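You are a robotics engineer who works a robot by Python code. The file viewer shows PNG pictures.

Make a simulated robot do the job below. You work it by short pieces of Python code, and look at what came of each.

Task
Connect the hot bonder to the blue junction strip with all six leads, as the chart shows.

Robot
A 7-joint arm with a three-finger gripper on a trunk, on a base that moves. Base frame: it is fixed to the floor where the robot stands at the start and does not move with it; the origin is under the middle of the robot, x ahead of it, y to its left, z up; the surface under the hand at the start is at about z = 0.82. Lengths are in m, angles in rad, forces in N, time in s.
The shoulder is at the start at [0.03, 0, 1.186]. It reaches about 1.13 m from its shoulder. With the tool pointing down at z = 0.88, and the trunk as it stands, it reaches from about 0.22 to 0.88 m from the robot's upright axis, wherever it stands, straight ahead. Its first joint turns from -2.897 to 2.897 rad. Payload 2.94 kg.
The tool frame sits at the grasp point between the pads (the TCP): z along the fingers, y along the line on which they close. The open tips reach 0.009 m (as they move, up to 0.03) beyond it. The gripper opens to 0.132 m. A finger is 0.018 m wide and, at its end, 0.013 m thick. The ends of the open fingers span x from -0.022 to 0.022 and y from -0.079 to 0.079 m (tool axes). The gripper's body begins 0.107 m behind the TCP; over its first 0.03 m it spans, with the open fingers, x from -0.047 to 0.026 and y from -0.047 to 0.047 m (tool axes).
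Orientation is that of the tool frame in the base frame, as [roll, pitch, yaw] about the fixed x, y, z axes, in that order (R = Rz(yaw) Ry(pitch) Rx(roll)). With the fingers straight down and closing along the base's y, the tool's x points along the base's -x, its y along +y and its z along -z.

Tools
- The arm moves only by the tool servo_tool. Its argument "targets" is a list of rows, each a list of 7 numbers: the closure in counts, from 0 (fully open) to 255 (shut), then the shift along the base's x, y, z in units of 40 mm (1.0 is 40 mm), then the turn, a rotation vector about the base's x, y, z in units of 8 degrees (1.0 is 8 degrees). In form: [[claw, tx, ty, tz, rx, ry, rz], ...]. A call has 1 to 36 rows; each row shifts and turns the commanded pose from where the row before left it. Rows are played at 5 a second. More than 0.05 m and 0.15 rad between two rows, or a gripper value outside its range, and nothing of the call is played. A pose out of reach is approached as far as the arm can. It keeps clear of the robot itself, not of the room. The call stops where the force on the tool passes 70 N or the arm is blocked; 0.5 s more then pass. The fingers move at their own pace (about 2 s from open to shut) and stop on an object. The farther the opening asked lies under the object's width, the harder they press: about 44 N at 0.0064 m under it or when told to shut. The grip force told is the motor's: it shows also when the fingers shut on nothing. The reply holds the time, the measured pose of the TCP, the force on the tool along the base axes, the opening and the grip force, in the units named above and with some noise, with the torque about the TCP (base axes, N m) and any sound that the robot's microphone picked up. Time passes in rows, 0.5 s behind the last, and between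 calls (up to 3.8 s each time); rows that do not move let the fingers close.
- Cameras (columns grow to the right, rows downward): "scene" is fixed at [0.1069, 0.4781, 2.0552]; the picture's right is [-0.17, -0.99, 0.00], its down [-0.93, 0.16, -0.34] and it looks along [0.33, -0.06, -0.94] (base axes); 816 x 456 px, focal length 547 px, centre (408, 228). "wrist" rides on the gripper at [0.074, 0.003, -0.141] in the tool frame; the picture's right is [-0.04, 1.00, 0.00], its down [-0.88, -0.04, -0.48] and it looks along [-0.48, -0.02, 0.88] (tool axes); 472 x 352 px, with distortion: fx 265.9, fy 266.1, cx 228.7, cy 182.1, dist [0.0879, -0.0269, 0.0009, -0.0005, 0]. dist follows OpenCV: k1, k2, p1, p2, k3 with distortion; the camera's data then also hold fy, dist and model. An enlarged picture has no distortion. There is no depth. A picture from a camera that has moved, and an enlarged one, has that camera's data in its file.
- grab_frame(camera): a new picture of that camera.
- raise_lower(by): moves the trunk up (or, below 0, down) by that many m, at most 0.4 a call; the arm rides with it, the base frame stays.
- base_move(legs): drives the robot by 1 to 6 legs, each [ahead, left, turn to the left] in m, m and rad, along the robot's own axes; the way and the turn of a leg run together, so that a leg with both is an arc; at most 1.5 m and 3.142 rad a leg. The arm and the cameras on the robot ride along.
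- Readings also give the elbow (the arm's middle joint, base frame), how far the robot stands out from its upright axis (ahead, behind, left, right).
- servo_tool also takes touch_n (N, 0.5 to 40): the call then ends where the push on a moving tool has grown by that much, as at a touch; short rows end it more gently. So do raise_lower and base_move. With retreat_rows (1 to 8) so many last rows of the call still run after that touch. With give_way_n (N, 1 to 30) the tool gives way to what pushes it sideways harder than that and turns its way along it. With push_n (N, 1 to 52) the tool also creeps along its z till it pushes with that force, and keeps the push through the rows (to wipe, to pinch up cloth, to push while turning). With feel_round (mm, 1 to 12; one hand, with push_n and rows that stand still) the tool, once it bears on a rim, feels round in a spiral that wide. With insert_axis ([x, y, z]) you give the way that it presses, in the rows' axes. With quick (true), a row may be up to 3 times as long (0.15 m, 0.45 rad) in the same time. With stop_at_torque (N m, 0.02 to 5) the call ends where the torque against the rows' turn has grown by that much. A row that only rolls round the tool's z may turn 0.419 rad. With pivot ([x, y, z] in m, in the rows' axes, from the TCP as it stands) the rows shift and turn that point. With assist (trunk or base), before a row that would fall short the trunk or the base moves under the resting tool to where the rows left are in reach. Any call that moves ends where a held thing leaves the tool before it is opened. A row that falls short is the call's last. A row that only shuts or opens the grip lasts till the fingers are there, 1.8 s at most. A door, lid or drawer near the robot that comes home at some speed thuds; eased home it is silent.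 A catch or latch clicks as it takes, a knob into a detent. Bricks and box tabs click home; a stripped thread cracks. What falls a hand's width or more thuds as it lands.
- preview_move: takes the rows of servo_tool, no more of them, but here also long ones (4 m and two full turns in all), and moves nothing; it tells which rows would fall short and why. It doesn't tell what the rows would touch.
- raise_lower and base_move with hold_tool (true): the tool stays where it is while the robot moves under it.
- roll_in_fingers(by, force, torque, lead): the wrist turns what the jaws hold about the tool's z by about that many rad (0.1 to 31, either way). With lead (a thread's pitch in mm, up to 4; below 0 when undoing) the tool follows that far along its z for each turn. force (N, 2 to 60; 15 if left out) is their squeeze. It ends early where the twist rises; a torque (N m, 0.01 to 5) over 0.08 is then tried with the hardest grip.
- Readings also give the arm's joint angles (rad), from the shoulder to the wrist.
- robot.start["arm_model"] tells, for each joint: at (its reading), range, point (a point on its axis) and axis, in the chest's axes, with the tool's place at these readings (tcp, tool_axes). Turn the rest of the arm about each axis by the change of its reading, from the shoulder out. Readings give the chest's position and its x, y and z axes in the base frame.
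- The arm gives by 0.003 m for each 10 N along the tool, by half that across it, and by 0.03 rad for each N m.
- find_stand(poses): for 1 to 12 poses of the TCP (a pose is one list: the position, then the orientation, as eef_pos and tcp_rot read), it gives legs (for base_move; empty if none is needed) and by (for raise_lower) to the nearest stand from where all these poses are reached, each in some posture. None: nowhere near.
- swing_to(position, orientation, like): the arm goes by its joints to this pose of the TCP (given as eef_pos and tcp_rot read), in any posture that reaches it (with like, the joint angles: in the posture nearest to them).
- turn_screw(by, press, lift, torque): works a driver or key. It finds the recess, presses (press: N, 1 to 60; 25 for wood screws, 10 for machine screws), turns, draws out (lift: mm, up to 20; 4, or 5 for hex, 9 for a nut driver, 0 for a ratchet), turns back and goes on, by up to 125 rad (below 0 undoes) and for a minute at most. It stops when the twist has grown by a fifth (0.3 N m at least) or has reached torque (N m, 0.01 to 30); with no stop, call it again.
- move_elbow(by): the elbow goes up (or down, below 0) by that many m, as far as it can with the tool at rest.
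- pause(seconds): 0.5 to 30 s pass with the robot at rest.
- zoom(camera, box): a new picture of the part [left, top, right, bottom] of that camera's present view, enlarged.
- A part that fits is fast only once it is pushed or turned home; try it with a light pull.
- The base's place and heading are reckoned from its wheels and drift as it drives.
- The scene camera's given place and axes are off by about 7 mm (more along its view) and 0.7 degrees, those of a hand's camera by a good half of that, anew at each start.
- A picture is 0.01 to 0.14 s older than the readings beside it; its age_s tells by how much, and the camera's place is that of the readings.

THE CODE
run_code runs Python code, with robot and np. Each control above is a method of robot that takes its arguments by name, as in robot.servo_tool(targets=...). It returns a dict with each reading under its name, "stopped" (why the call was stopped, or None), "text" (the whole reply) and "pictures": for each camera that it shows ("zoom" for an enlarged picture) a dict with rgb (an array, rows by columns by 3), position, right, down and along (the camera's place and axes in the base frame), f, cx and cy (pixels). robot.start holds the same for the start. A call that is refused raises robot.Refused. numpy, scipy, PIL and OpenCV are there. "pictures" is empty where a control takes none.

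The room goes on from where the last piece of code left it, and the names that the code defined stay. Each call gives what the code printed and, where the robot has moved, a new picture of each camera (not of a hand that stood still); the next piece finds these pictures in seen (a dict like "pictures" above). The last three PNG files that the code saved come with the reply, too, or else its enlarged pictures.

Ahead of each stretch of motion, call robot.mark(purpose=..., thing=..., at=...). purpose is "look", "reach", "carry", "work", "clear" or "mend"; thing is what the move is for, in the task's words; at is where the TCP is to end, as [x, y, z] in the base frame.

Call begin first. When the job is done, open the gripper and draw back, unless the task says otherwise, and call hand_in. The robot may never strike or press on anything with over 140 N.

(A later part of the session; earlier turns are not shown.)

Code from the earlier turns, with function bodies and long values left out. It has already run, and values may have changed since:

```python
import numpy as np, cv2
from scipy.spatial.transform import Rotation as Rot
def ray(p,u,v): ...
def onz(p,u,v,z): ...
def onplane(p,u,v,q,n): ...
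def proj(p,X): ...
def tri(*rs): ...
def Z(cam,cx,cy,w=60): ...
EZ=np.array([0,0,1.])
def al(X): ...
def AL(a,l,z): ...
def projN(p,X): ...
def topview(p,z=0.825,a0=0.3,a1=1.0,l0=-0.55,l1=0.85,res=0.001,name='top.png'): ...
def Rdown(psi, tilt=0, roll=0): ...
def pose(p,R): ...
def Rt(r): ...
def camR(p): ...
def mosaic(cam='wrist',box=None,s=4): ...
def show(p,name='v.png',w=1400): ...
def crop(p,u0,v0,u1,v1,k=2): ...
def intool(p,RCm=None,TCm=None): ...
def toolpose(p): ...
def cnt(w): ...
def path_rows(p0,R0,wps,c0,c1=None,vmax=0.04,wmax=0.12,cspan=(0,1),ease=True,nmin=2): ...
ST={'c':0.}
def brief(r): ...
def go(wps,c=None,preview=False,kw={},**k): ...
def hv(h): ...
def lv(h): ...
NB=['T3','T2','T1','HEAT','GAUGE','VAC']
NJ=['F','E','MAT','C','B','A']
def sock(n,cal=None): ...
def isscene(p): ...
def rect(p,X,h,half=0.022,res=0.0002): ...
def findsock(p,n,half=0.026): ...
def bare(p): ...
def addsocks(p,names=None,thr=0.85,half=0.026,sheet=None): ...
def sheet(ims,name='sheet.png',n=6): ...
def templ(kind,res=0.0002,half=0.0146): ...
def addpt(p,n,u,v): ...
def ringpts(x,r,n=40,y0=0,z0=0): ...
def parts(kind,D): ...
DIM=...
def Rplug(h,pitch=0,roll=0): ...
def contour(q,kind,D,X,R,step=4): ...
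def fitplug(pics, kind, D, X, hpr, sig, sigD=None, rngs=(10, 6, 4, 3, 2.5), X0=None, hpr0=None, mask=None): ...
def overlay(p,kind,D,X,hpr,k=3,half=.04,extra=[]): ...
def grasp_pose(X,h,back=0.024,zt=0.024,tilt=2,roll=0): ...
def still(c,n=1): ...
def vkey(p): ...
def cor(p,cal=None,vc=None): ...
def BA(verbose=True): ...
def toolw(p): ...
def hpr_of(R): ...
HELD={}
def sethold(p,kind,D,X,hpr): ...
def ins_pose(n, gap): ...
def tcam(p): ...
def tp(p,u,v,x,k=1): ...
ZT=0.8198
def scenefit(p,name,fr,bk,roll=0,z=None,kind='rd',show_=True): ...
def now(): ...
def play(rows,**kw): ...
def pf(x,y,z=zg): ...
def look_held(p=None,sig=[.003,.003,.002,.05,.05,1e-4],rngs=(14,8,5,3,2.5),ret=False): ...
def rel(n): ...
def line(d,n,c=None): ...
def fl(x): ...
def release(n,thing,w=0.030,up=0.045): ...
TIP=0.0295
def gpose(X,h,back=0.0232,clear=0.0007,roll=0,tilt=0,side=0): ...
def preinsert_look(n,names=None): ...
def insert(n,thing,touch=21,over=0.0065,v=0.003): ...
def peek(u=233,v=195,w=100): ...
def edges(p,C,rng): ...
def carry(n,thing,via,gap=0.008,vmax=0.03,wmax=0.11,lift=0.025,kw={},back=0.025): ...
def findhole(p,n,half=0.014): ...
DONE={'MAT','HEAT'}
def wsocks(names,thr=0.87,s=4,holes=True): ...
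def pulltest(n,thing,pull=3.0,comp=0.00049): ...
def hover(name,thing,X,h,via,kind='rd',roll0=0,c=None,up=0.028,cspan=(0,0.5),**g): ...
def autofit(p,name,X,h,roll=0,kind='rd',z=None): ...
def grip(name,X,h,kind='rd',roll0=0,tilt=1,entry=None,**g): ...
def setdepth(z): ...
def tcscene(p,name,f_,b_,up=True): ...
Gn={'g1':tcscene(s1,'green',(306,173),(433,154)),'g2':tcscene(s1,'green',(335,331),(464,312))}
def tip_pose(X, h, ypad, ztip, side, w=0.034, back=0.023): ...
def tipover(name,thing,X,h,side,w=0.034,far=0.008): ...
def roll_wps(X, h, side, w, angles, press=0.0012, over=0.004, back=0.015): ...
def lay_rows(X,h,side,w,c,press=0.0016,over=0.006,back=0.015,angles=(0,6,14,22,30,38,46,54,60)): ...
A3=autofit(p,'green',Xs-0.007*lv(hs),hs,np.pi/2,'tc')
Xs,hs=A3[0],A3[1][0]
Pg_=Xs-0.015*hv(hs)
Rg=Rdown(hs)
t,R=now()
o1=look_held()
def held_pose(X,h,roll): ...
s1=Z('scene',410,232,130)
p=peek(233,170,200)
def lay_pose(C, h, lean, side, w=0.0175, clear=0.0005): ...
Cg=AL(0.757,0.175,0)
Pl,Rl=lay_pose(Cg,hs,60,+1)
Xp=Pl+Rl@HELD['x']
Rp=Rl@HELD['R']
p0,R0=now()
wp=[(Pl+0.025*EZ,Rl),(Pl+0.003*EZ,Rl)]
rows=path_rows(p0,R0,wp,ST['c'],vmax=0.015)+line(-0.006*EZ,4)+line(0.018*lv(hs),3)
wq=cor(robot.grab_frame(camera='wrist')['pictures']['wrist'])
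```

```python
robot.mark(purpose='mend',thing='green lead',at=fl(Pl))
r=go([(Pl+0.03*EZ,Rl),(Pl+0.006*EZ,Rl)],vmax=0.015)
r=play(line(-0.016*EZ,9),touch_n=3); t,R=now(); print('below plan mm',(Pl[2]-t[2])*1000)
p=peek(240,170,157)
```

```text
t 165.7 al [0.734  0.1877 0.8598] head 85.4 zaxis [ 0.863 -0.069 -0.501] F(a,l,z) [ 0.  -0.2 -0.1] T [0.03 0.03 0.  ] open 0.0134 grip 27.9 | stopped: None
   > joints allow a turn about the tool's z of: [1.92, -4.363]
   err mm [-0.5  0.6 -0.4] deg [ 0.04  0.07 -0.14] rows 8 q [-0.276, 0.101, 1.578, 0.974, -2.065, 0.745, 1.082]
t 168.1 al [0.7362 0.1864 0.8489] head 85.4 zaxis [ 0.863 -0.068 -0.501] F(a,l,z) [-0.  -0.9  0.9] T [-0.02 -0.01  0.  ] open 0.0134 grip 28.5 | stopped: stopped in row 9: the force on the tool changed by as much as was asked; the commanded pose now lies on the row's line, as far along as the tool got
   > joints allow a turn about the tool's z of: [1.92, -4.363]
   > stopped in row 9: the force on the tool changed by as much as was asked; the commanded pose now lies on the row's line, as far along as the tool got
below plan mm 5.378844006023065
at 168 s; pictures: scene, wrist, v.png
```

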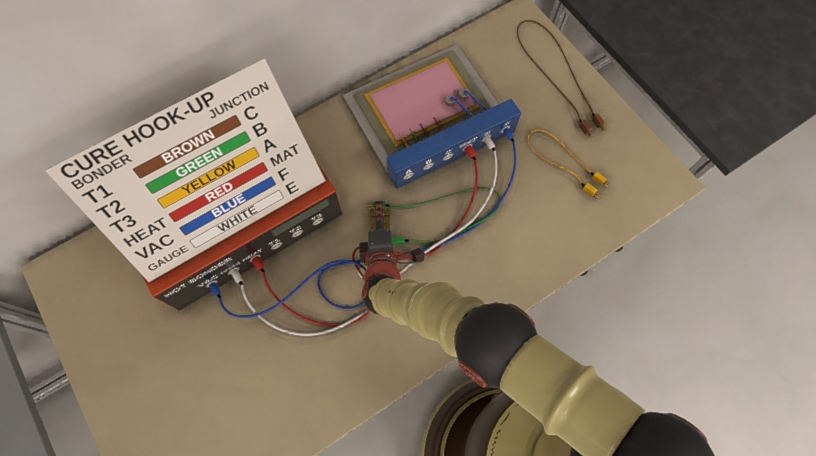

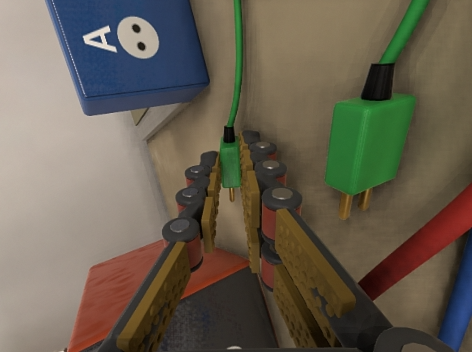

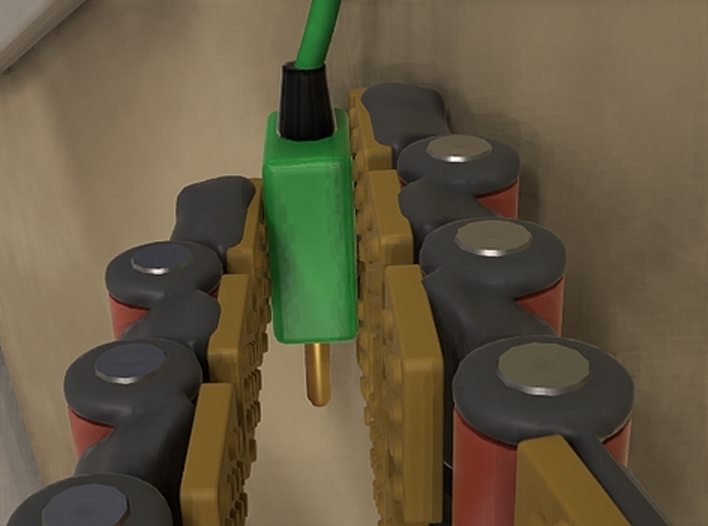

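```python
cw=cnt(0.0175)
r=play(line(0.0022*EZ,1)+still(cw,1)+line(0.019*lv(hs),5,cw))
p=peek(235,160,157)
```

```text
t 170.2 al [0.7189 0.1958 0.8502] head 85.5 zaxis [ 0.862 -0.069 -0.502] F(a,l,z) [ 0.7 -0.7  1.6] T [0.01 0.02 0.02] open 0.0169 grip 0.1 | stopped: None
   > joints allow a turn about the tool's z of: [1.92, -4.363]
at 170 s; pictures: scene, wrist, v.png
```

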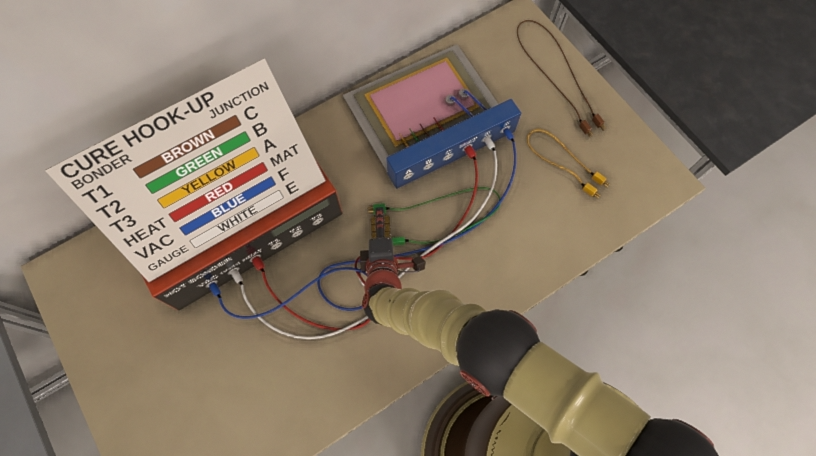

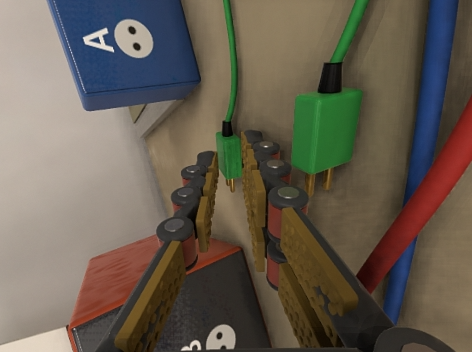

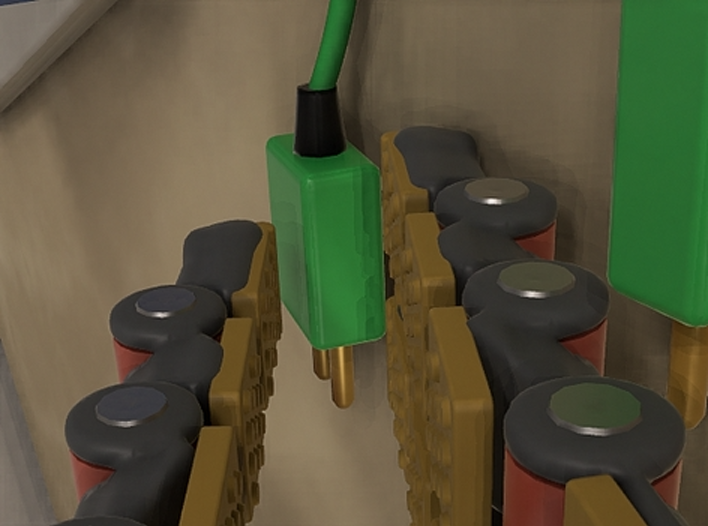

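```python
p=Z('wrist',232,160,118); q=cor(p); s1=Z('scene',385,212,70)
t,R=now(); X0=t+R@np.array([-0.0144,0,0.040]); X0[2]=ZT+0.0068
X,hpr,D,sd=fitplug([p],'tc',DIM['tc'],X0,[hs,0,0],[.006,.006,.002,.1,.03,.2],rngs=(24,16,10,6,4,3,2.5)); print(al(X),np.degrees(hpr),'in tool',(R.T@(X-t)*1000).round(1))
sheet([overlay(p,'tc',D,X,hpr),overlay(s1,'tc',D,X,hpr)],n=2)
```

```text
[0.7551 0.1942 0.8274] [95.6836  1.1989 -5.8713] in tool [-15.7   3.3  39.7]
at 170 s; pictures: sheet.png
```

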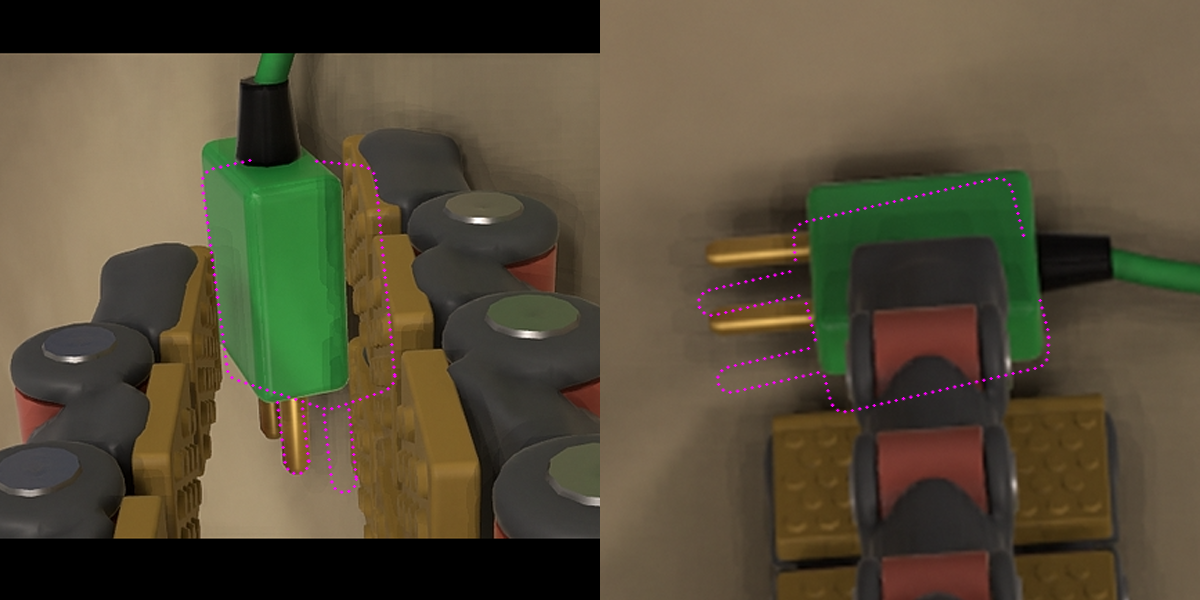

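```python
def unov(p,X,hpr,u,v,half=.04):
    q=cor(p); R=Rplug(*hpr); cen=X-0.012*R[:,0]; u0,v0=projN(q,cen); hw=half*q['f']/((cen-q['position'])@q['along']); k=300/hw
    return (u-300)/k+u0,(v-300)/k+v0
far=tri(ray(cor(p),*unov(p,X,hpr,271,428)),ray(cor(s1),*unov(s1,X,hpr,118,251))); near=tri(ray(cor(p),*unov(p,X,hpr,295,461)),ray(cor(s1),*unov(s1,X,hpr,121,323)))
print(al(far[0]),far[1],al(near[0]),near[1],(near[0]-far[0])*1000)
X0=(far[0]+near[0])/2-0.0125*hv(hs)
X,hpr,D,sd=fitplug([p,s1],'tc',DIM['tc'],X0,[hs,0,0.1],[.003,.003,.002,.1,.03,.2],rngs=(10,6,4,3,2.5)); print(al(X),np.degrees(hpr),'in tool',(R.T@(X-t)*1000).round(1))
sheet([overlay(p,'tc',D,X,hpr),overlay(s1,'tc',D,X,hpr)],n=2)
```

```text
[0.7703 0.1994 0.8277] [0.0003, 0.0003] [0.7604 0.2044 0.83  ] [0.0006, 0.0006] [-11.1233   0.665    2.3329]
[0.7592 0.1913 0.829 ] [85.627  -0.5547 13.9001] in tool [-15.1  -0.5  43.2]
at 170 s; pictures: sheet.png
```

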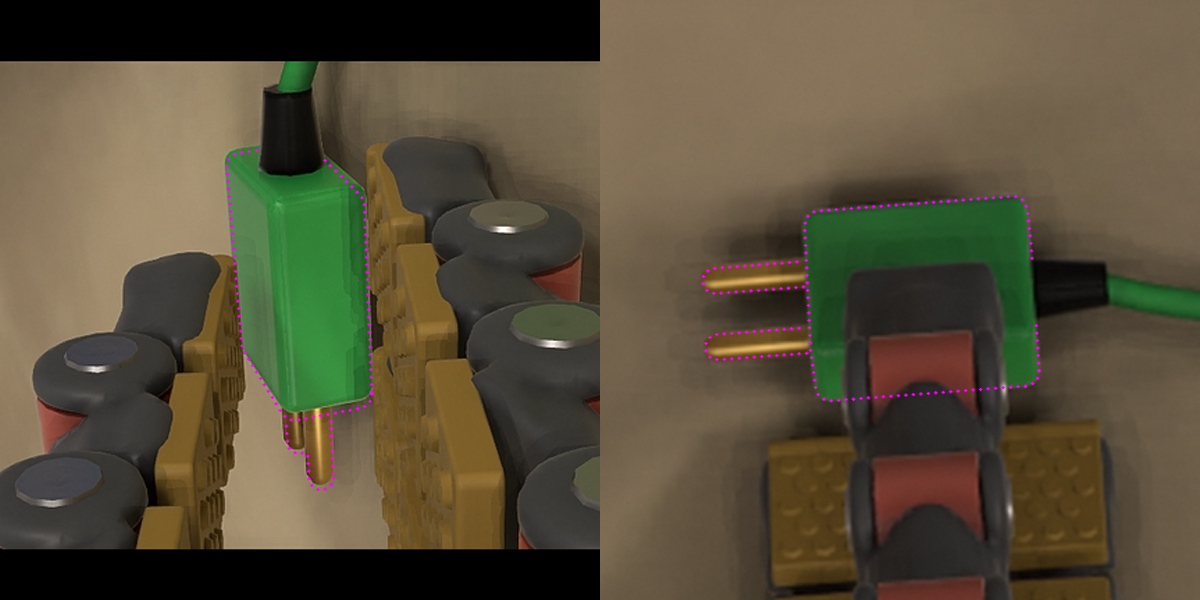

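```python
Xf=X.copy(); Xf[2]=ZT+0.0067; hf=hpr[0]; p0,R0=now(); Gp,Rg=gpose(Xf,hf,clear=0,tilt=1)
def tippose(T,R): return T-R@np.array([0,0,TIP]),R
T0=p0+R0@np.array([0,0,TIP])
wp=[(p0+0.009*lv(hs)+0.001*EZ,R0),tippose(T0+0.014*lv(hs)+0.022*EZ,Rdown(hs,roll=-np.radians(52))),tippose(T0+0.008*lv(hs)+0.03*EZ,Rdown(hs,roll=-np.radians(20))),(Gp+0.028*EZ,Rg)]
robot.mark(purpose='reach',thing='green lead',at=fl(Gp))
rows=line(0.008*lv(hs)+0.0005*EZ,2)+path_rows(p0+0.008*lv(hs)+0.0005*EZ,R0,wp[1:],ST['c'],cnt(0.034),vmax=0.012,cspan=(0.25,0.6))
r=play(rows); print(r['joint angles'])
p=Z('wrist',233,172,118); A3=autofit(p,'green',Xf,hf,0,'tc'); sheet([A3[2]],n=1)
```

```text
t 173.4 al [0.7474 0.1705 0.8778] head 85.3 zaxis [-0.003  0.022 -1.   ] F(a,l,z) [-0.8 -0.2  0. ] T [-0.04 -0.02 -0.01] open 0.0331 grip 0.0 | stopped: None
   > joints allow a turn about the tool's z of: [4.014, -1.745]
[0.003, 0.789, 0.175, 1.471, 0.035, 0.695, -1.112]
green [0.7593 0.1916 0.8266] [85.   0.   3.9]
at 173 s; pictures: scene, wrist, sheet.png
```

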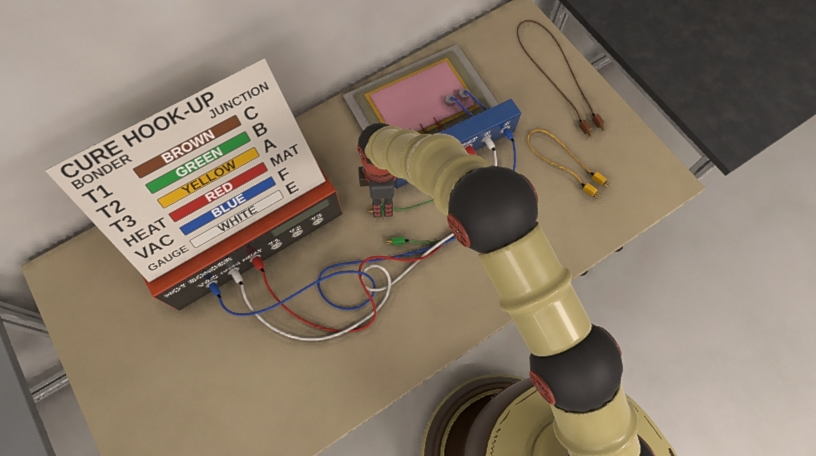

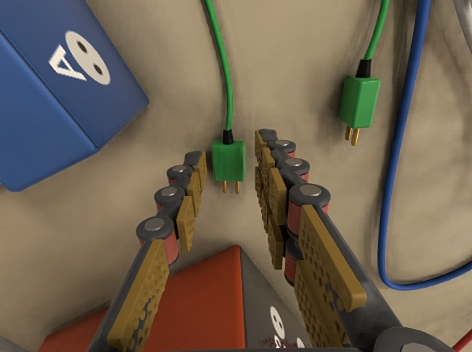

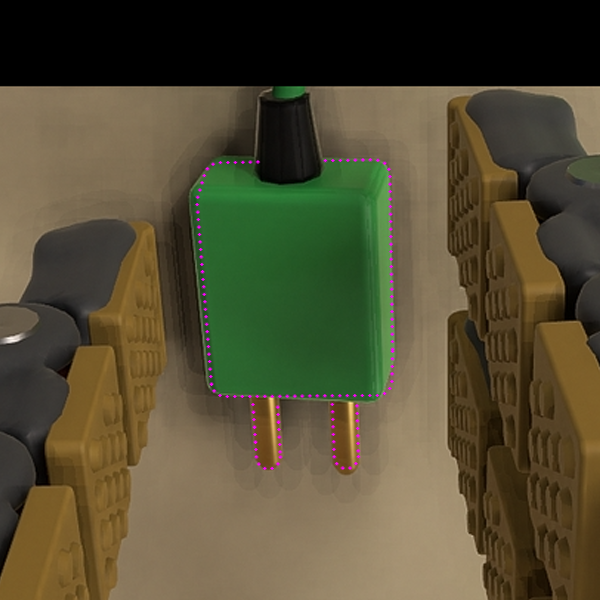

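```python
X,hpr,D,sd=fitplug([p],'tc',DIM['tc'],Xf+0.002*EZ,[hf,0,0.2],[.003,.003,.001,.1,.02,.2],rngs=(10,6,4,3,2.5)); print(al(X),np.degrees(hpr)); o0=overlay(p,'tc',D,X,hpr)
Xf=X.copy(); Xf[2]=ZT+0.0067
o1=grip('green',Xf,hpr[0],kind='tc',back=0.0232); sheet([o0,o1],n=2)
```

```text
[0.7591 0.1909 0.8281] [85.6003  0.8624 10.3022]
t 175.9 al [0.7478 0.1711 0.8497] head 85.8 zaxis [ 0.005  0.01  -1.   ] F(a,l,z) [0.5 0.3 0.6] T [-0.01 -0.03  0.02] open 0.0331 grip 0.0 | stopped: stopped in row 9: the force on the tool changed by as much as was asked; the commanded pose now lies on the row's line, as far along as the tool got
   > joints allow a turn about the tool's z of: [4.014, -1.745]
   > stopped in row 9: the force on the tool changed by as much as was asked; the commanded pose now lies on the row's line, as far along as the tool got
   off the planned grip pose, mm [0.8 0.6 0.1]
t 177.3 al [0.7473 0.1706 0.8494] head 85.8 zaxis [ 0.005  0.009 -1.   ] F(a,l,z) [1.3 0.1 1.1] T [ 0.   -0.09  0.  ] open 0.0258 grip 44.3 | stopped: None
   > mean force: [-0.07, -0.08, 0.73]
   > joints allow a turn about the tool's z of: [4.014, -1.745]
[('A', 0.96)]
   expected in hand [-23.  -0.  23.]
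in hand mm [-23.1  -0.3  22.9] axis [-1.    -0.006  0.006] side [-0.007  0.992 -0.124]
   plug at [0.7585 0.1914 0.8266] [85.5  0.1  6.9] sd [0.16 0.03 0.26] [0.1 0.3 0.6]
at 177 s; pictures: scene, wrist, sheet.png
```

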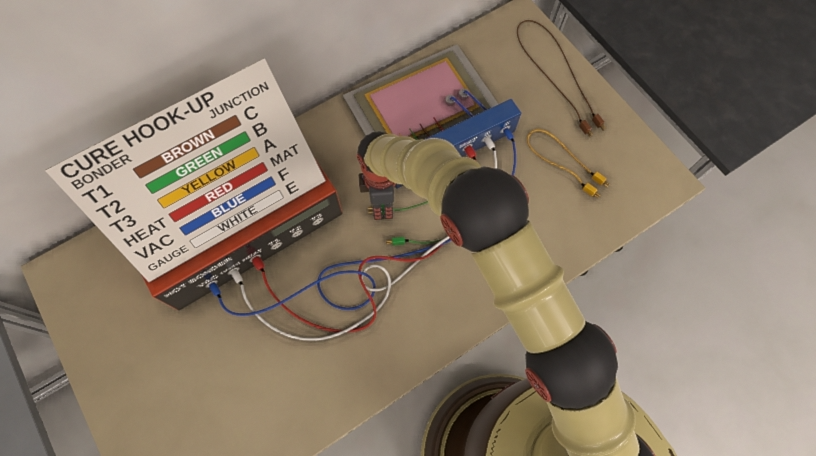

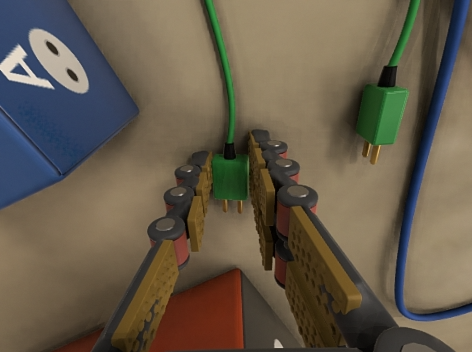

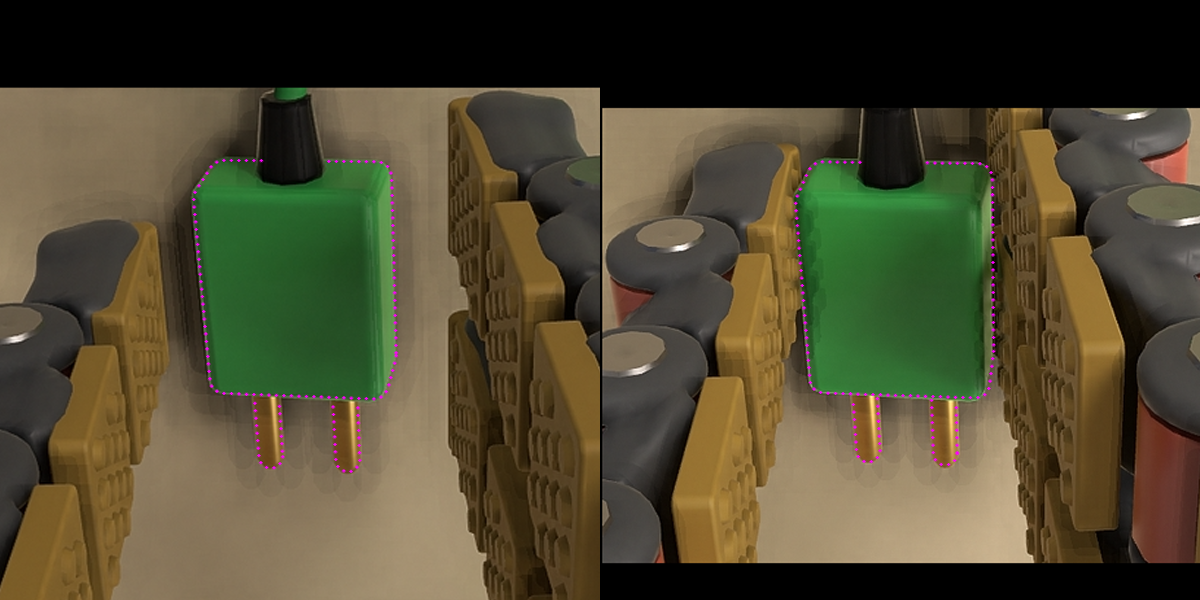

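```python
def look_held(p=None,sig=[.003,.003,.002,.05,.05,1e-4],rngs=(14,8,5,3,2.5),ret=False):
    p=p or Z('wrist',233,186,118); t,R=toolw(p)
    X=t+R@HELD['x']; hpr=hpr_of(R@HELD['R']); sig=list(sig)
    if HELD['kind']=='tc': sig[5]=0.12
    X,hpr,D,sd=fitplug([p],HELD['kind'],HELD['D'],X,hpr,sig,rngs=rngs); sethold(p,HELD['kind'],HELD['D'],X,hpr)
    print('   plug at',al(X),np.degrees(hpr).round(1),'sd',(sd[:3]*1000).round(2),np.degrees(sd[3:6]).round(1)); HELD.update(X=X,hpr=hpr,p=p)
    return overlay(p,HELD['kind'],D,X,hpr)
def preinsert_look(n,names=None,sig=[.0004,.001,.0002,.03,.008,1e-4]):
    o,sh=wsocks(names or (NB if n in NB else NJ)); print(o); BA(False)
    im=look_held(sig=sig); rel(n); return im
r=carry('B','green lead',[(AL(0.715,0.125,0.895),Rdown(np.radians(62),np.radians(1)))],vmax=0.02,gap=0.009,back=0.018,lift=0.02)
sheet([preinsert_look('B',sig=[.001,.001,.001,.03,.02,1e-4])],n=1)
```

```text
t 181.5 al [0.7251 0.0314 0.8861] head 19.7 zaxis [ 0.054 -0.118 -0.991] F(a,l,z) [-0.3 -0.4 -1.2] T [-0.01  0.03 -0.01] open 0.0258 grip 44.2 | stopped: None
   > joints allow a turn about the tool's z of: [2.967, -2.967]
rows 15 q [0.154, 0.738, 0.22, 1.489, -0.204, 0.675, 0.068]
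[('B', 0.91)]
in hand mm [-23.1  -0.3  22.8] axis [-1.    -0.003 -0.008] side [-0.002  0.988 -0.151]
   plug at [0.7481 0.0267 0.8634] [19.6  1.2  1.3] sd [0.21 0.06 0.33] [0.2 0.5 0.7]
   tip vs B in,left,up mm [-8.1  0.6 -0.8] angles [0.3 1.2 1.3]
at 182 s; pictures: scene, wrist, sheet.png
```

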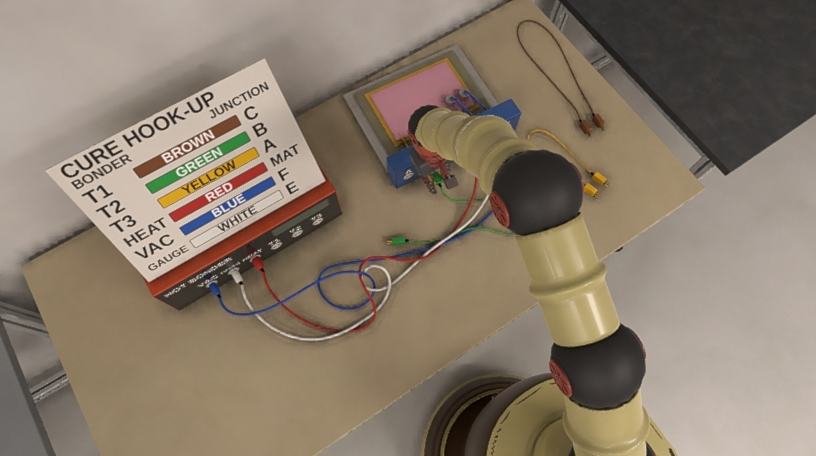

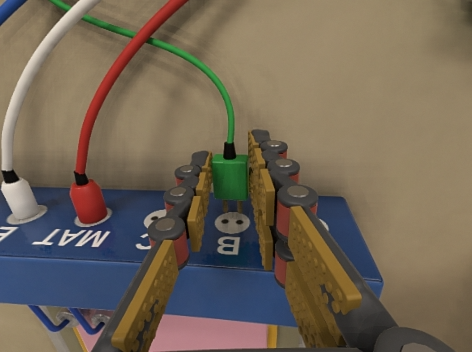

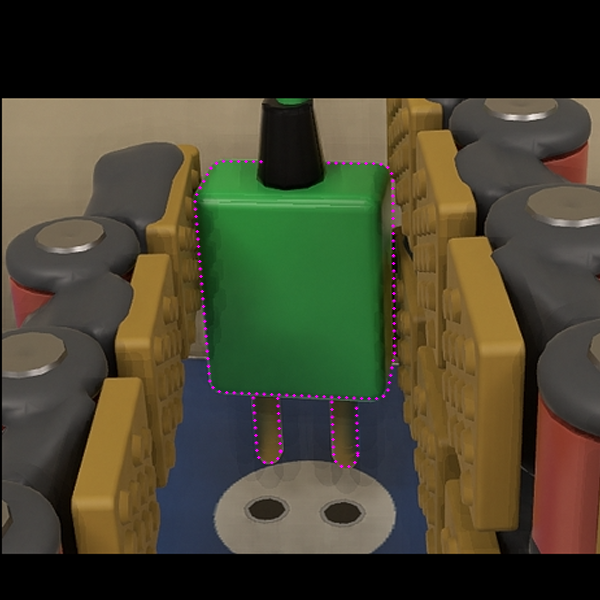

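```python
HELD['R']=Rot.from_rotvec([0,-0.010,0]).as_matrix()@HELD['R']; rel('B')
r=insert('B','green lead',over=0.006,touch=18)
```

```text
tip vs B in,left,up mm [-8.1  0.6 -0.6] angles [0.4 1.7 1.3]
t 184.4 al [0.7487 0.0295 0.8871] head 19.3 zaxis [ 0.029 -0.151 -0.988] F(a,l,z) [-12.4   4.1   0.3] T [-0.04  0.18  0.03] open 0.0258 grip 43.9 | stopped: None
   > joints allow a turn about the tool's z of: [2.793, -2.967]
   > heard: snap
[]
   tip vs B in,left,up mm [14.8 -0.4 -0.5] angles [ 0.  -0.2 -0. ]
at 184 s; pictures: scene, wrist, v.png
```

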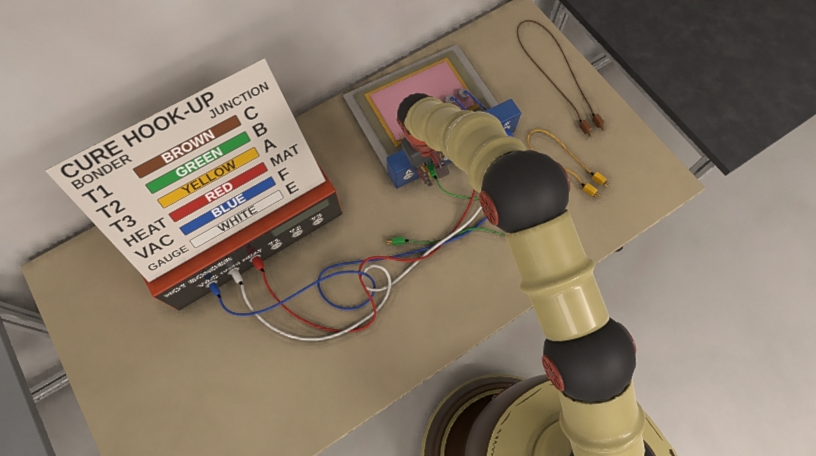

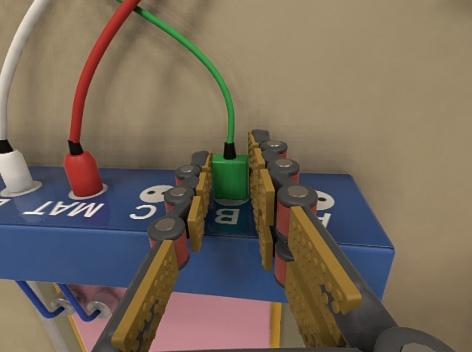

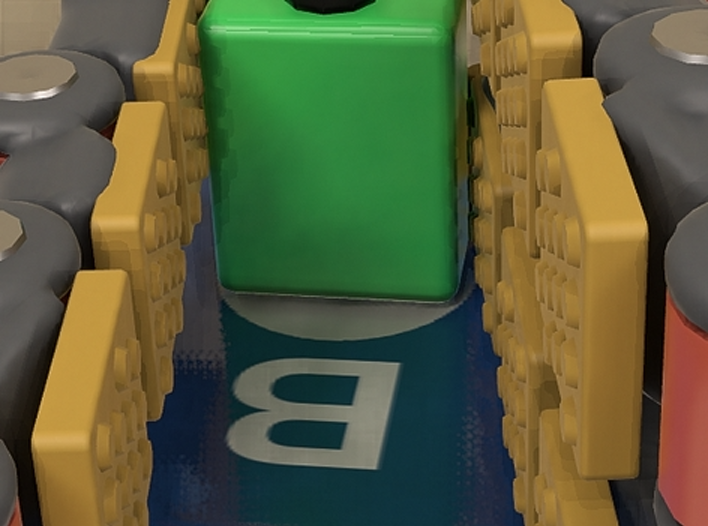

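```python
DONE.add('B'); pulltest('B','green lead',comp=0.00045); peek()
def release(n,thing,w=0.030,up=0.045):
    p0,R0=now(); h=sock(n)[1]; ax=-R0[:,2]; end=p0+up*ax-0.008*hv(h)
    robot.mark(purpose='clear',thing=thing,at=fl(end))
    rows=still(cnt(w),1)+path_rows(p0,R0,[(p0+0.4*up*ax-0.002*hv(h),R0),(end,R0)],cnt(w),vmax=0.025)
    return play(rows)
release('B','green lead',w=0.034)
s1=Z('scene',405,240,80); show(s1,'s1.png')
```

```text
t 185.5 al [0.7489 0.0291 0.8872] head 19.4 zaxis [ 0.041 -0.144 -0.989] F(a,l,z) [ 1.5  3.6 -3.7] T [0.02 0.05 0.07] open 0.0258 grip 44.0 | stopped: None
   > mean force: [-0.84, 2.23, -2.95]
   > joints allow a turn about the tool's z of: [2.793, -2.967]
   tip vs B in,left,up mm [15.3 -0.6  0.1] angles [0.1 0.5 0.1]
t 188.2 al [0.7409 0.0367 0.9325] head 19.3 zaxis [ 0.042 -0.145 -0.988] F(a,l,z) [-0.8  0.5  0.9] T [0.01 0.01 0.01] open 0.0343 grip 0.0 | stopped: None
   > joints allow a turn about the tool's z of: [2.793, -2.967]
at 188 s; pictures: scene, wrist, v.png, s1.png
```

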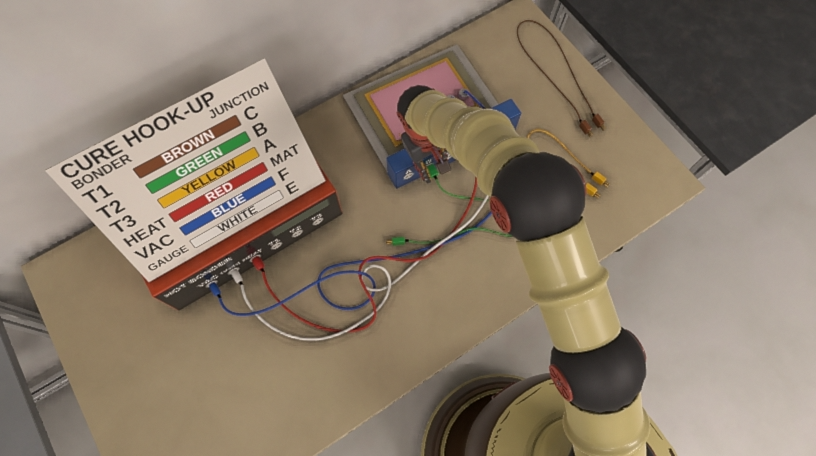

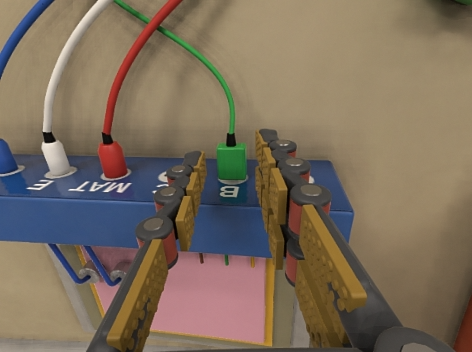

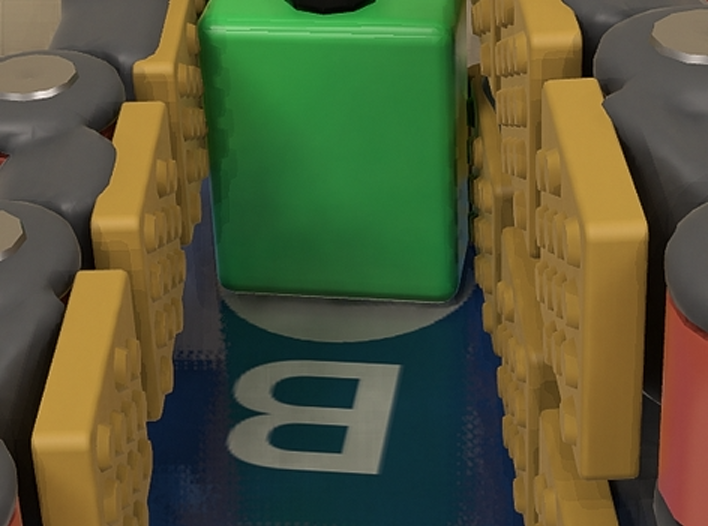

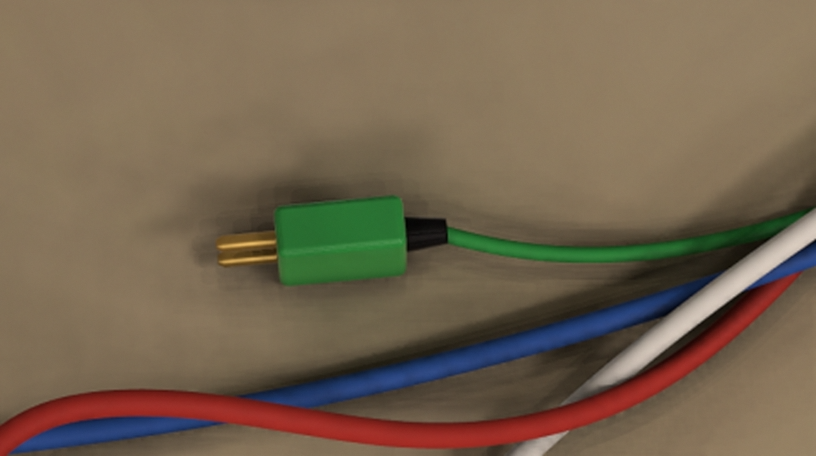

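```python
Gn['g2']=tcscene(s1,'green',(278,245),(405,236))
def tip_pose(X,h,ypad,ztip,side,w=0.034,back=0.017):
    P=X-back*hv(h)+side*(ypad+w/2)*lv(h); P=P.copy(); P[2]=ZT+TIP+ztip; return P,Rdown(h)
def hover_tc(name,thing,X,h,side,via,w=0.034):
    Ph,Rh=tip_pose(X,h,-0.009,0.036,side,w)
    robot.mark(purpose='reach',thing=thing,at=fl(tip_pose(X,h,-0.009,0.012,side,w)[0]))
    r=go(via+[(Ph+0.035*EZ,Rh),(Ph,Rh)],c=cnt(w))
    p=Z('wrist',233-8*side,168,118); return autofit(p,name,X,h,np.pi/2,'tc')
A2=hover_tc('green','green lead',Gn['g2'][0],Gn['g2'][1][0],-1,[(AL(0.71,0.08,0.955),Rdown(np.radians(40)))]); sheet([Gn['g2'][2],A2[2]],n=2)
```

```text
green [0.6628 0.1973 0.8319] [86.7  0.1 89.8]
t 192.0 al [0.6614 0.1783 0.8849] head 86.7 zaxis [-0.001  0.003 -1.   ] F(a,l,z) [-0.3  0.8  0.3] T [-0.01  0.01  0.  ] open 0.0343 grip 0.1 | stopped: None
   > joints allow a turn about the tool's z of: [4.014, -1.92]
   err mm [-0.8 -0.3 -0.4] deg [0.14 0.03 0.02] rows 13 q [-0.016, 0.583, 0.309, 1.674, 0.007, 0.569, -1.096]
green [0.6624 0.1974 0.832 ] [86.8  0.3 90.2]
at 192 s; pictures: scene, wrist, sheet.png
```

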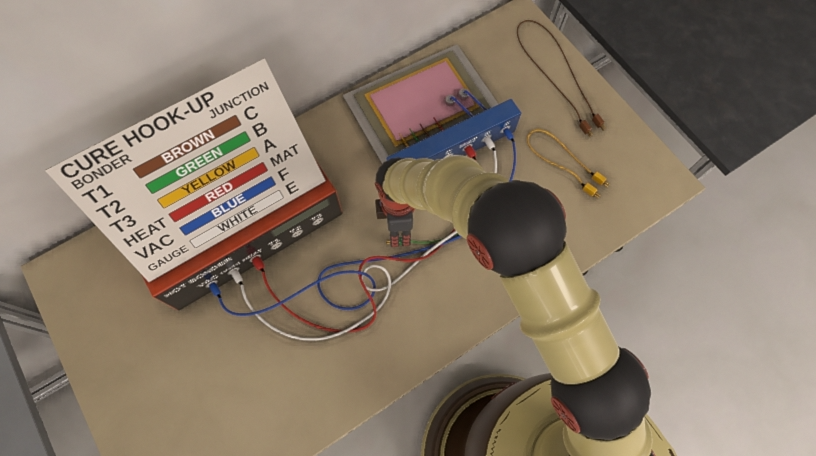

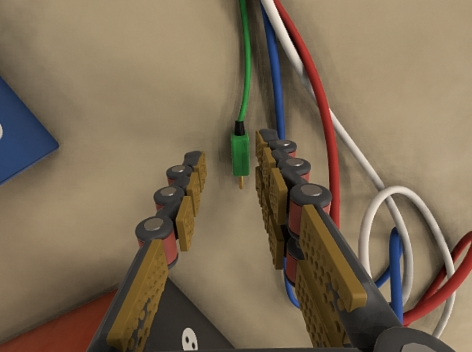

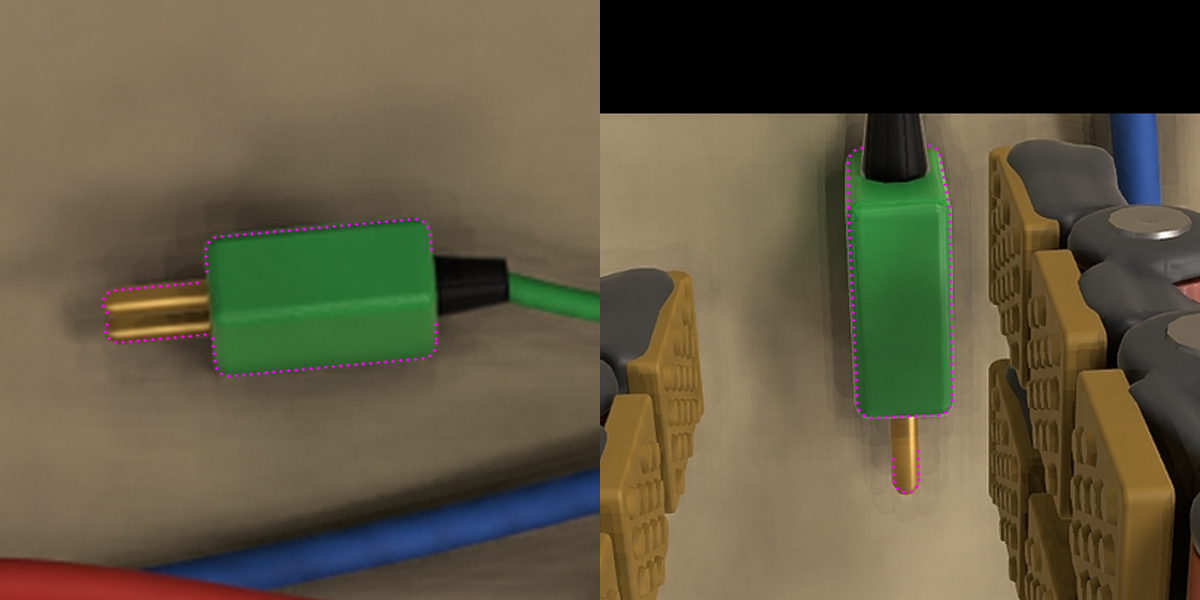

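```python
def tip_pts(X,h,side,w,upto,h0=0.0175,T=0.0134,r_=0.0065):
    out=[]
    for d in np.arange(0,upto+0.1,upto/round(upto/11.25)):
        t=np.radians(d); s=-(T+r_)*np.cos(t)+h0*np.sin(t); z=(T+r_)*np.sin(t)+h0*np.cos(t)
        extra=0.0015*np.interp(d,[0,12,45,75,90],[0,1,1,0,0])
        out.append(tip_pose(X,h,T/2+s+r_,z-r_+extra,side,w)[0])
    return out
def tipover(name,thing,X,h,side,upto=75,w=0.034,stay=False):
    pts=tip_pts(X,h,side,w,upto); R=Rdown(h); s0=tip_pose(X,h,-0.009,0.0105,side,w)[0]
    end=tip_pose(X,h,0.019-w/2,0.026,side,w,back=0.023)[0]
    robot.mark(purpose='work',thing=thing,at=fl(pts[-1] if stay else end)); p0,R0=now(); c_=ST['c']
    rows=path_rows(p0,R0,[(s0+0.016*EZ,R),(s0,R)],c_,vmax=0.008,ease=False); pts=[s0]+pts
    rows+=[line(b_-a_,1)[0] for a_,b_ in zip(pts[:-1],pts[1:])]
    if not stay: rows+=path_rows(pts[-1],R,[(pts[-1]+0.007*EZ-side*0.004*lv(h),R),(end,Rdown(h,np.radians(1)))],c_,vmax=0.009,ease=False)
    r=play(rows); return Z('wrist',233,172,118)
p=tipover('green','green lead',A2[0],A2[1][0],-1); show(dict(rgb=cv2.resize(p['rgb'],None,fx=2,fy=2,interpolation=cv2.INTER_CUBIC)))
```

```text
t 195.7 al [0.6689 0.1675 0.8757] head 86.6 zaxis [ 0.003  0.015 -1.   ] F(a,l,z) [-0.2  0.2  1.6] T [ 0.02 -0.02 -0.03] open 0.0343 grip 0.0 | stopped: None
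   > joints allow a turn about the tool's z of: [4.014, -1.745]
at 196 s; pictures: scene, wrist, v.png
```

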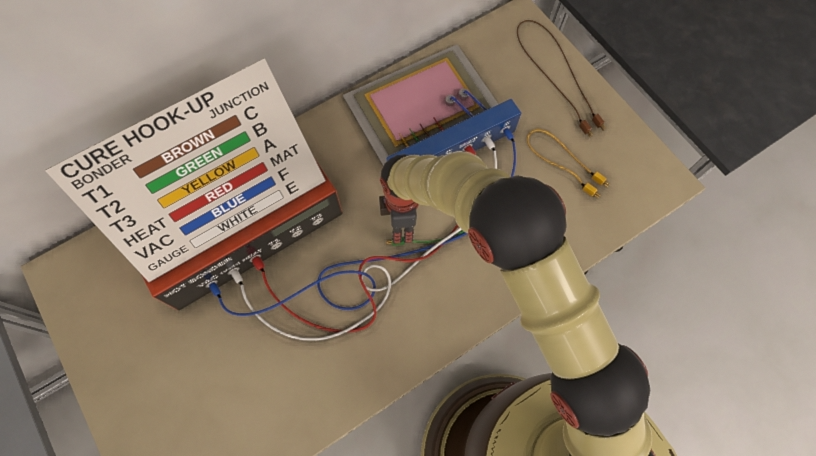

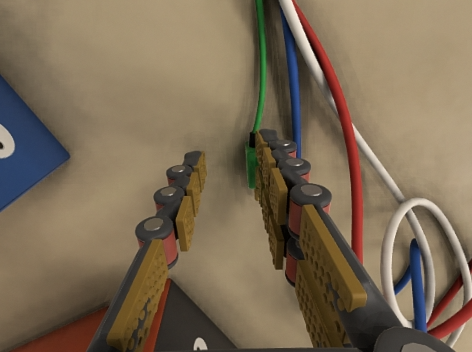

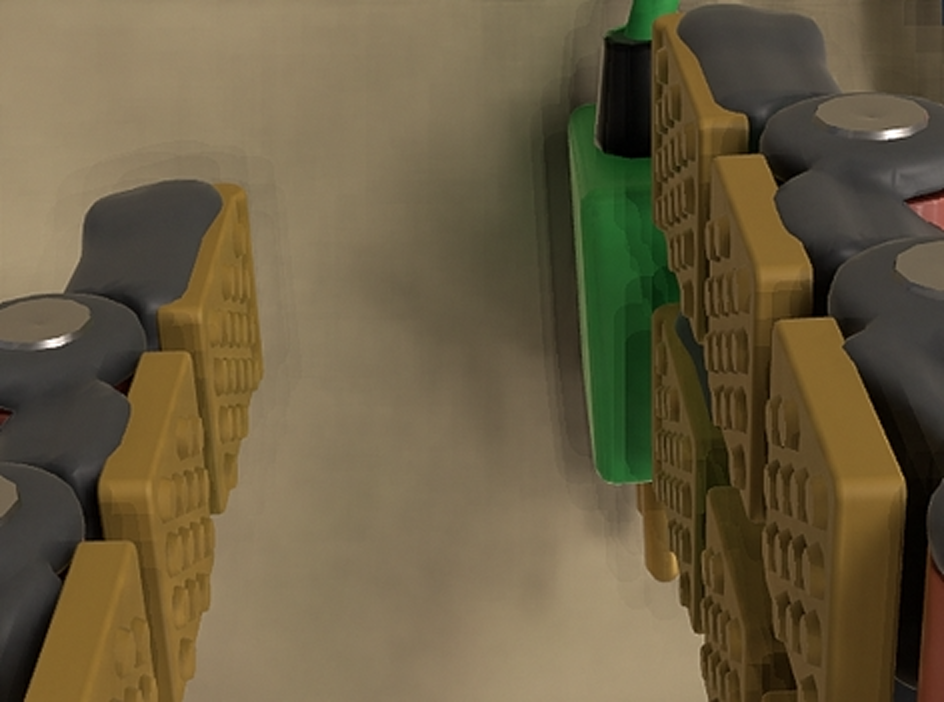

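```python
X,hpr,D,sd=fitplug([p],'tc',DIM['tc'],A2[0],A2[1],[.003,.003,1e-4,.05,.005,.01],rngs=(10,6,4,3),mask=lambda p,c_:c_[4][0]<322); print(al(X),np.degrees(hpr)); Xs,hs=X,hpr[0]
pts=tip_pts(Xs,hs,-1,0.034,90); pts[-1]=pts[-1]-0.0012*EZ; R=Rdown(hs); s0=tip_pose(Xs,hs,-0.009,0.0105,-1)[0]; p0,R0=now()
robot.mark(purpose='mend',thing='green lead',at=fl(pts[-1]))
rows=path_rows(p0,R0,[(s0+0.017*EZ,R),(s0,R)],ST['c'],vmax=0.006,ease=False); pts=[s0]+pts
rows+=[line(b_-a_,1)[0] for a_,b_ in zip(pts[:-1],pts[1:])]
r=play(rows+still(ST['c'],1)); print('tip height',(now()[0][2]-ZT-TIP)*1000); p=peek(255,170,130)
```

```text
[0.6637 0.197  0.832 ] [88.4259  0.2646 90.8368]
t 199.5 al [0.6997 0.1609 0.8621] head 88.4 zaxis [-0.003  0.001 -1.   ] F(a,l,z) [-0.3 -0.1 -0.2] T [ 0.01  0.01 -0.01] open 0.0343 grip 0.0 | stopped: None
   > joints allow a turn about the tool's z of: [4.014, -1.745]
tip height 12.794060049437588
at 199 s; pictures: scene, wrist, v.png
```

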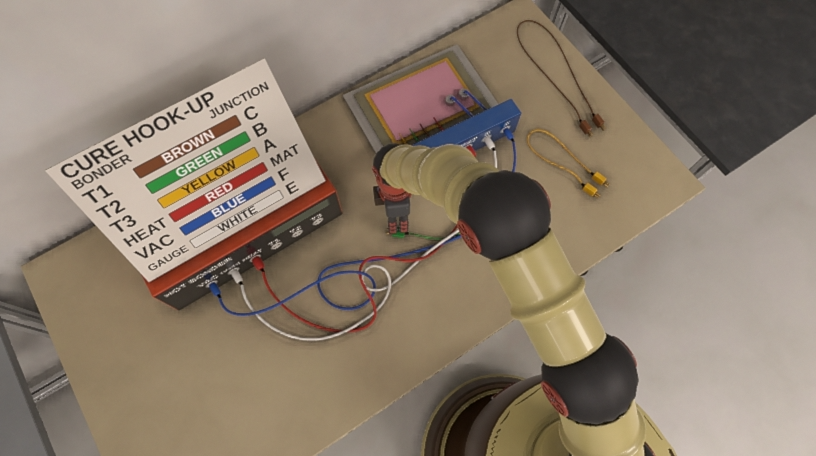

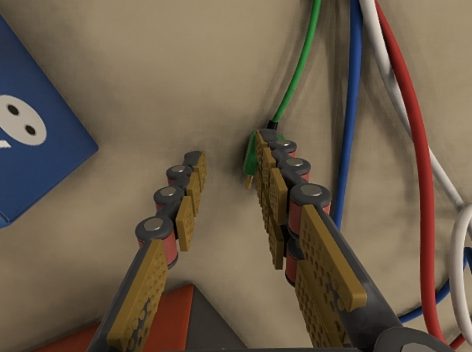

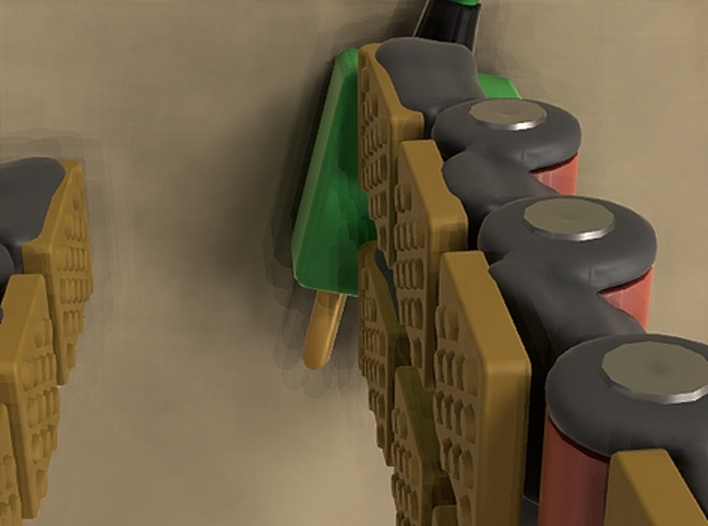

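```python
d=hv(np.radians(84)); robot.mark(purpose='mend',thing='green lead',at=fl(now()[0]+0.04*d))
r=play(line(-0.0013*EZ,1)+line(0.04*d,6)+still(ST['c'],1)); print('tip height',(now()[0][2]-ZT-TIP)*1000); p=peek(255,170,130)
```

```text
t 201.2 al [0.7186 0.1958 0.8618] head 88.5 zaxis [-0.01  -0.006 -1.   ] F(a,l,z) [-2.2 -0.6  5.7] T [-0.06  0.28  0.02] open 0.0341 grip 0.7 | stopped: None
   > joints allow a turn about the tool's z of: [4.014, -1.92]
tip height 12.5210195107108
at 201 s; pictures: scene, wrist, v.png
```

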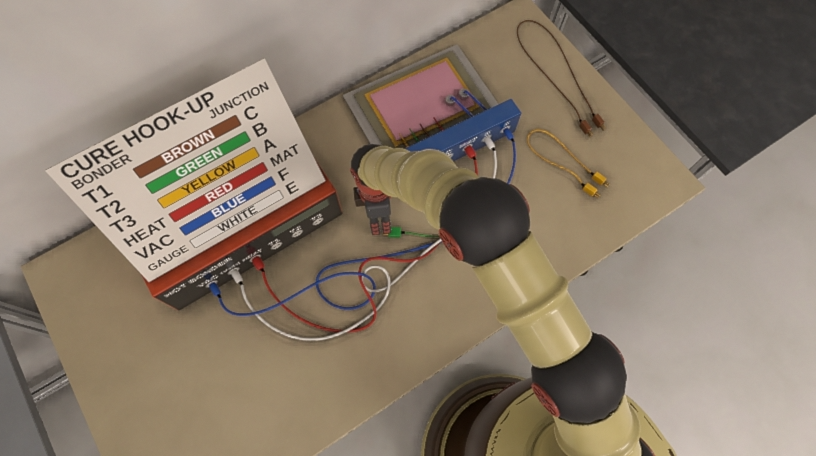

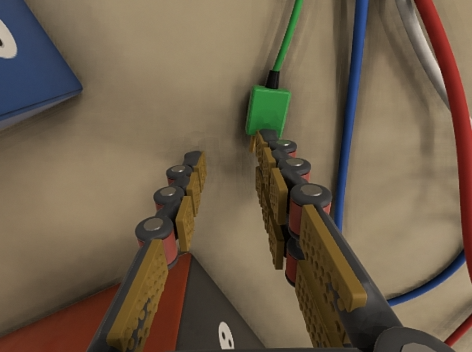

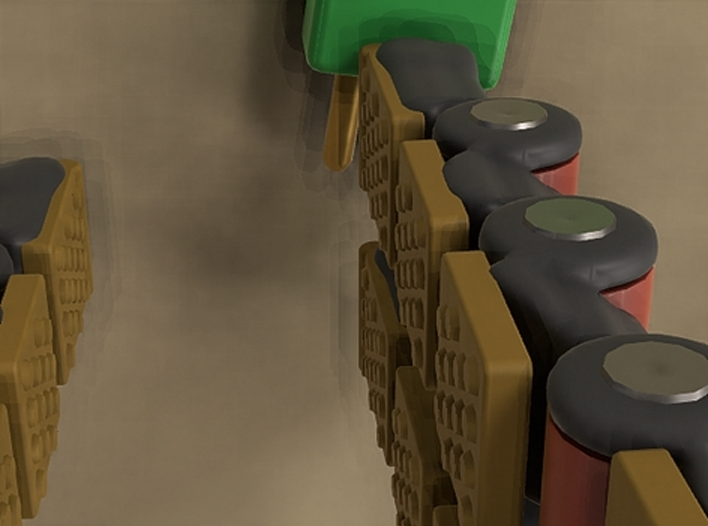

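```python
p=Z('wrist',268,115,118); q=cor(p); wq=cor(robot.grab_frame(camera='wrist')['pictures']['wrist'])
Bk=onz(wq,272,86,ZT+.0067); Fr=onz(wq,264,134,ZT+.013); Fr[2]=ZT+.0067; hf=np.arctan2(*(Fr-Bk)[1::-1])
X,hpr,D,sd=fitplug([p],'tc',DIM['tc'],Bk+0.03*hv(hf),[hf,0,0],[.003,.003,1e-4,.1,.005,.02],rngs=(14,10,6,4,3)); print(al(X),np.degrees(hpr)); Xf,hf=X,hpr[0]; o0=overlay(p,'tc',D,X,hpr)
t,R=now(); print('hand in plug frame',(Rplug(hf).T@(t-Xf)*1000).round(1)); sheet([o0],n=1)
```

```text
[0.6891 0.1906 0.8265] [79.0871 -0.0396 -0.6297]
hand in plug frame [ 21.1 -21.4  35.3]
at 201 s; pictures: sheet.png
```

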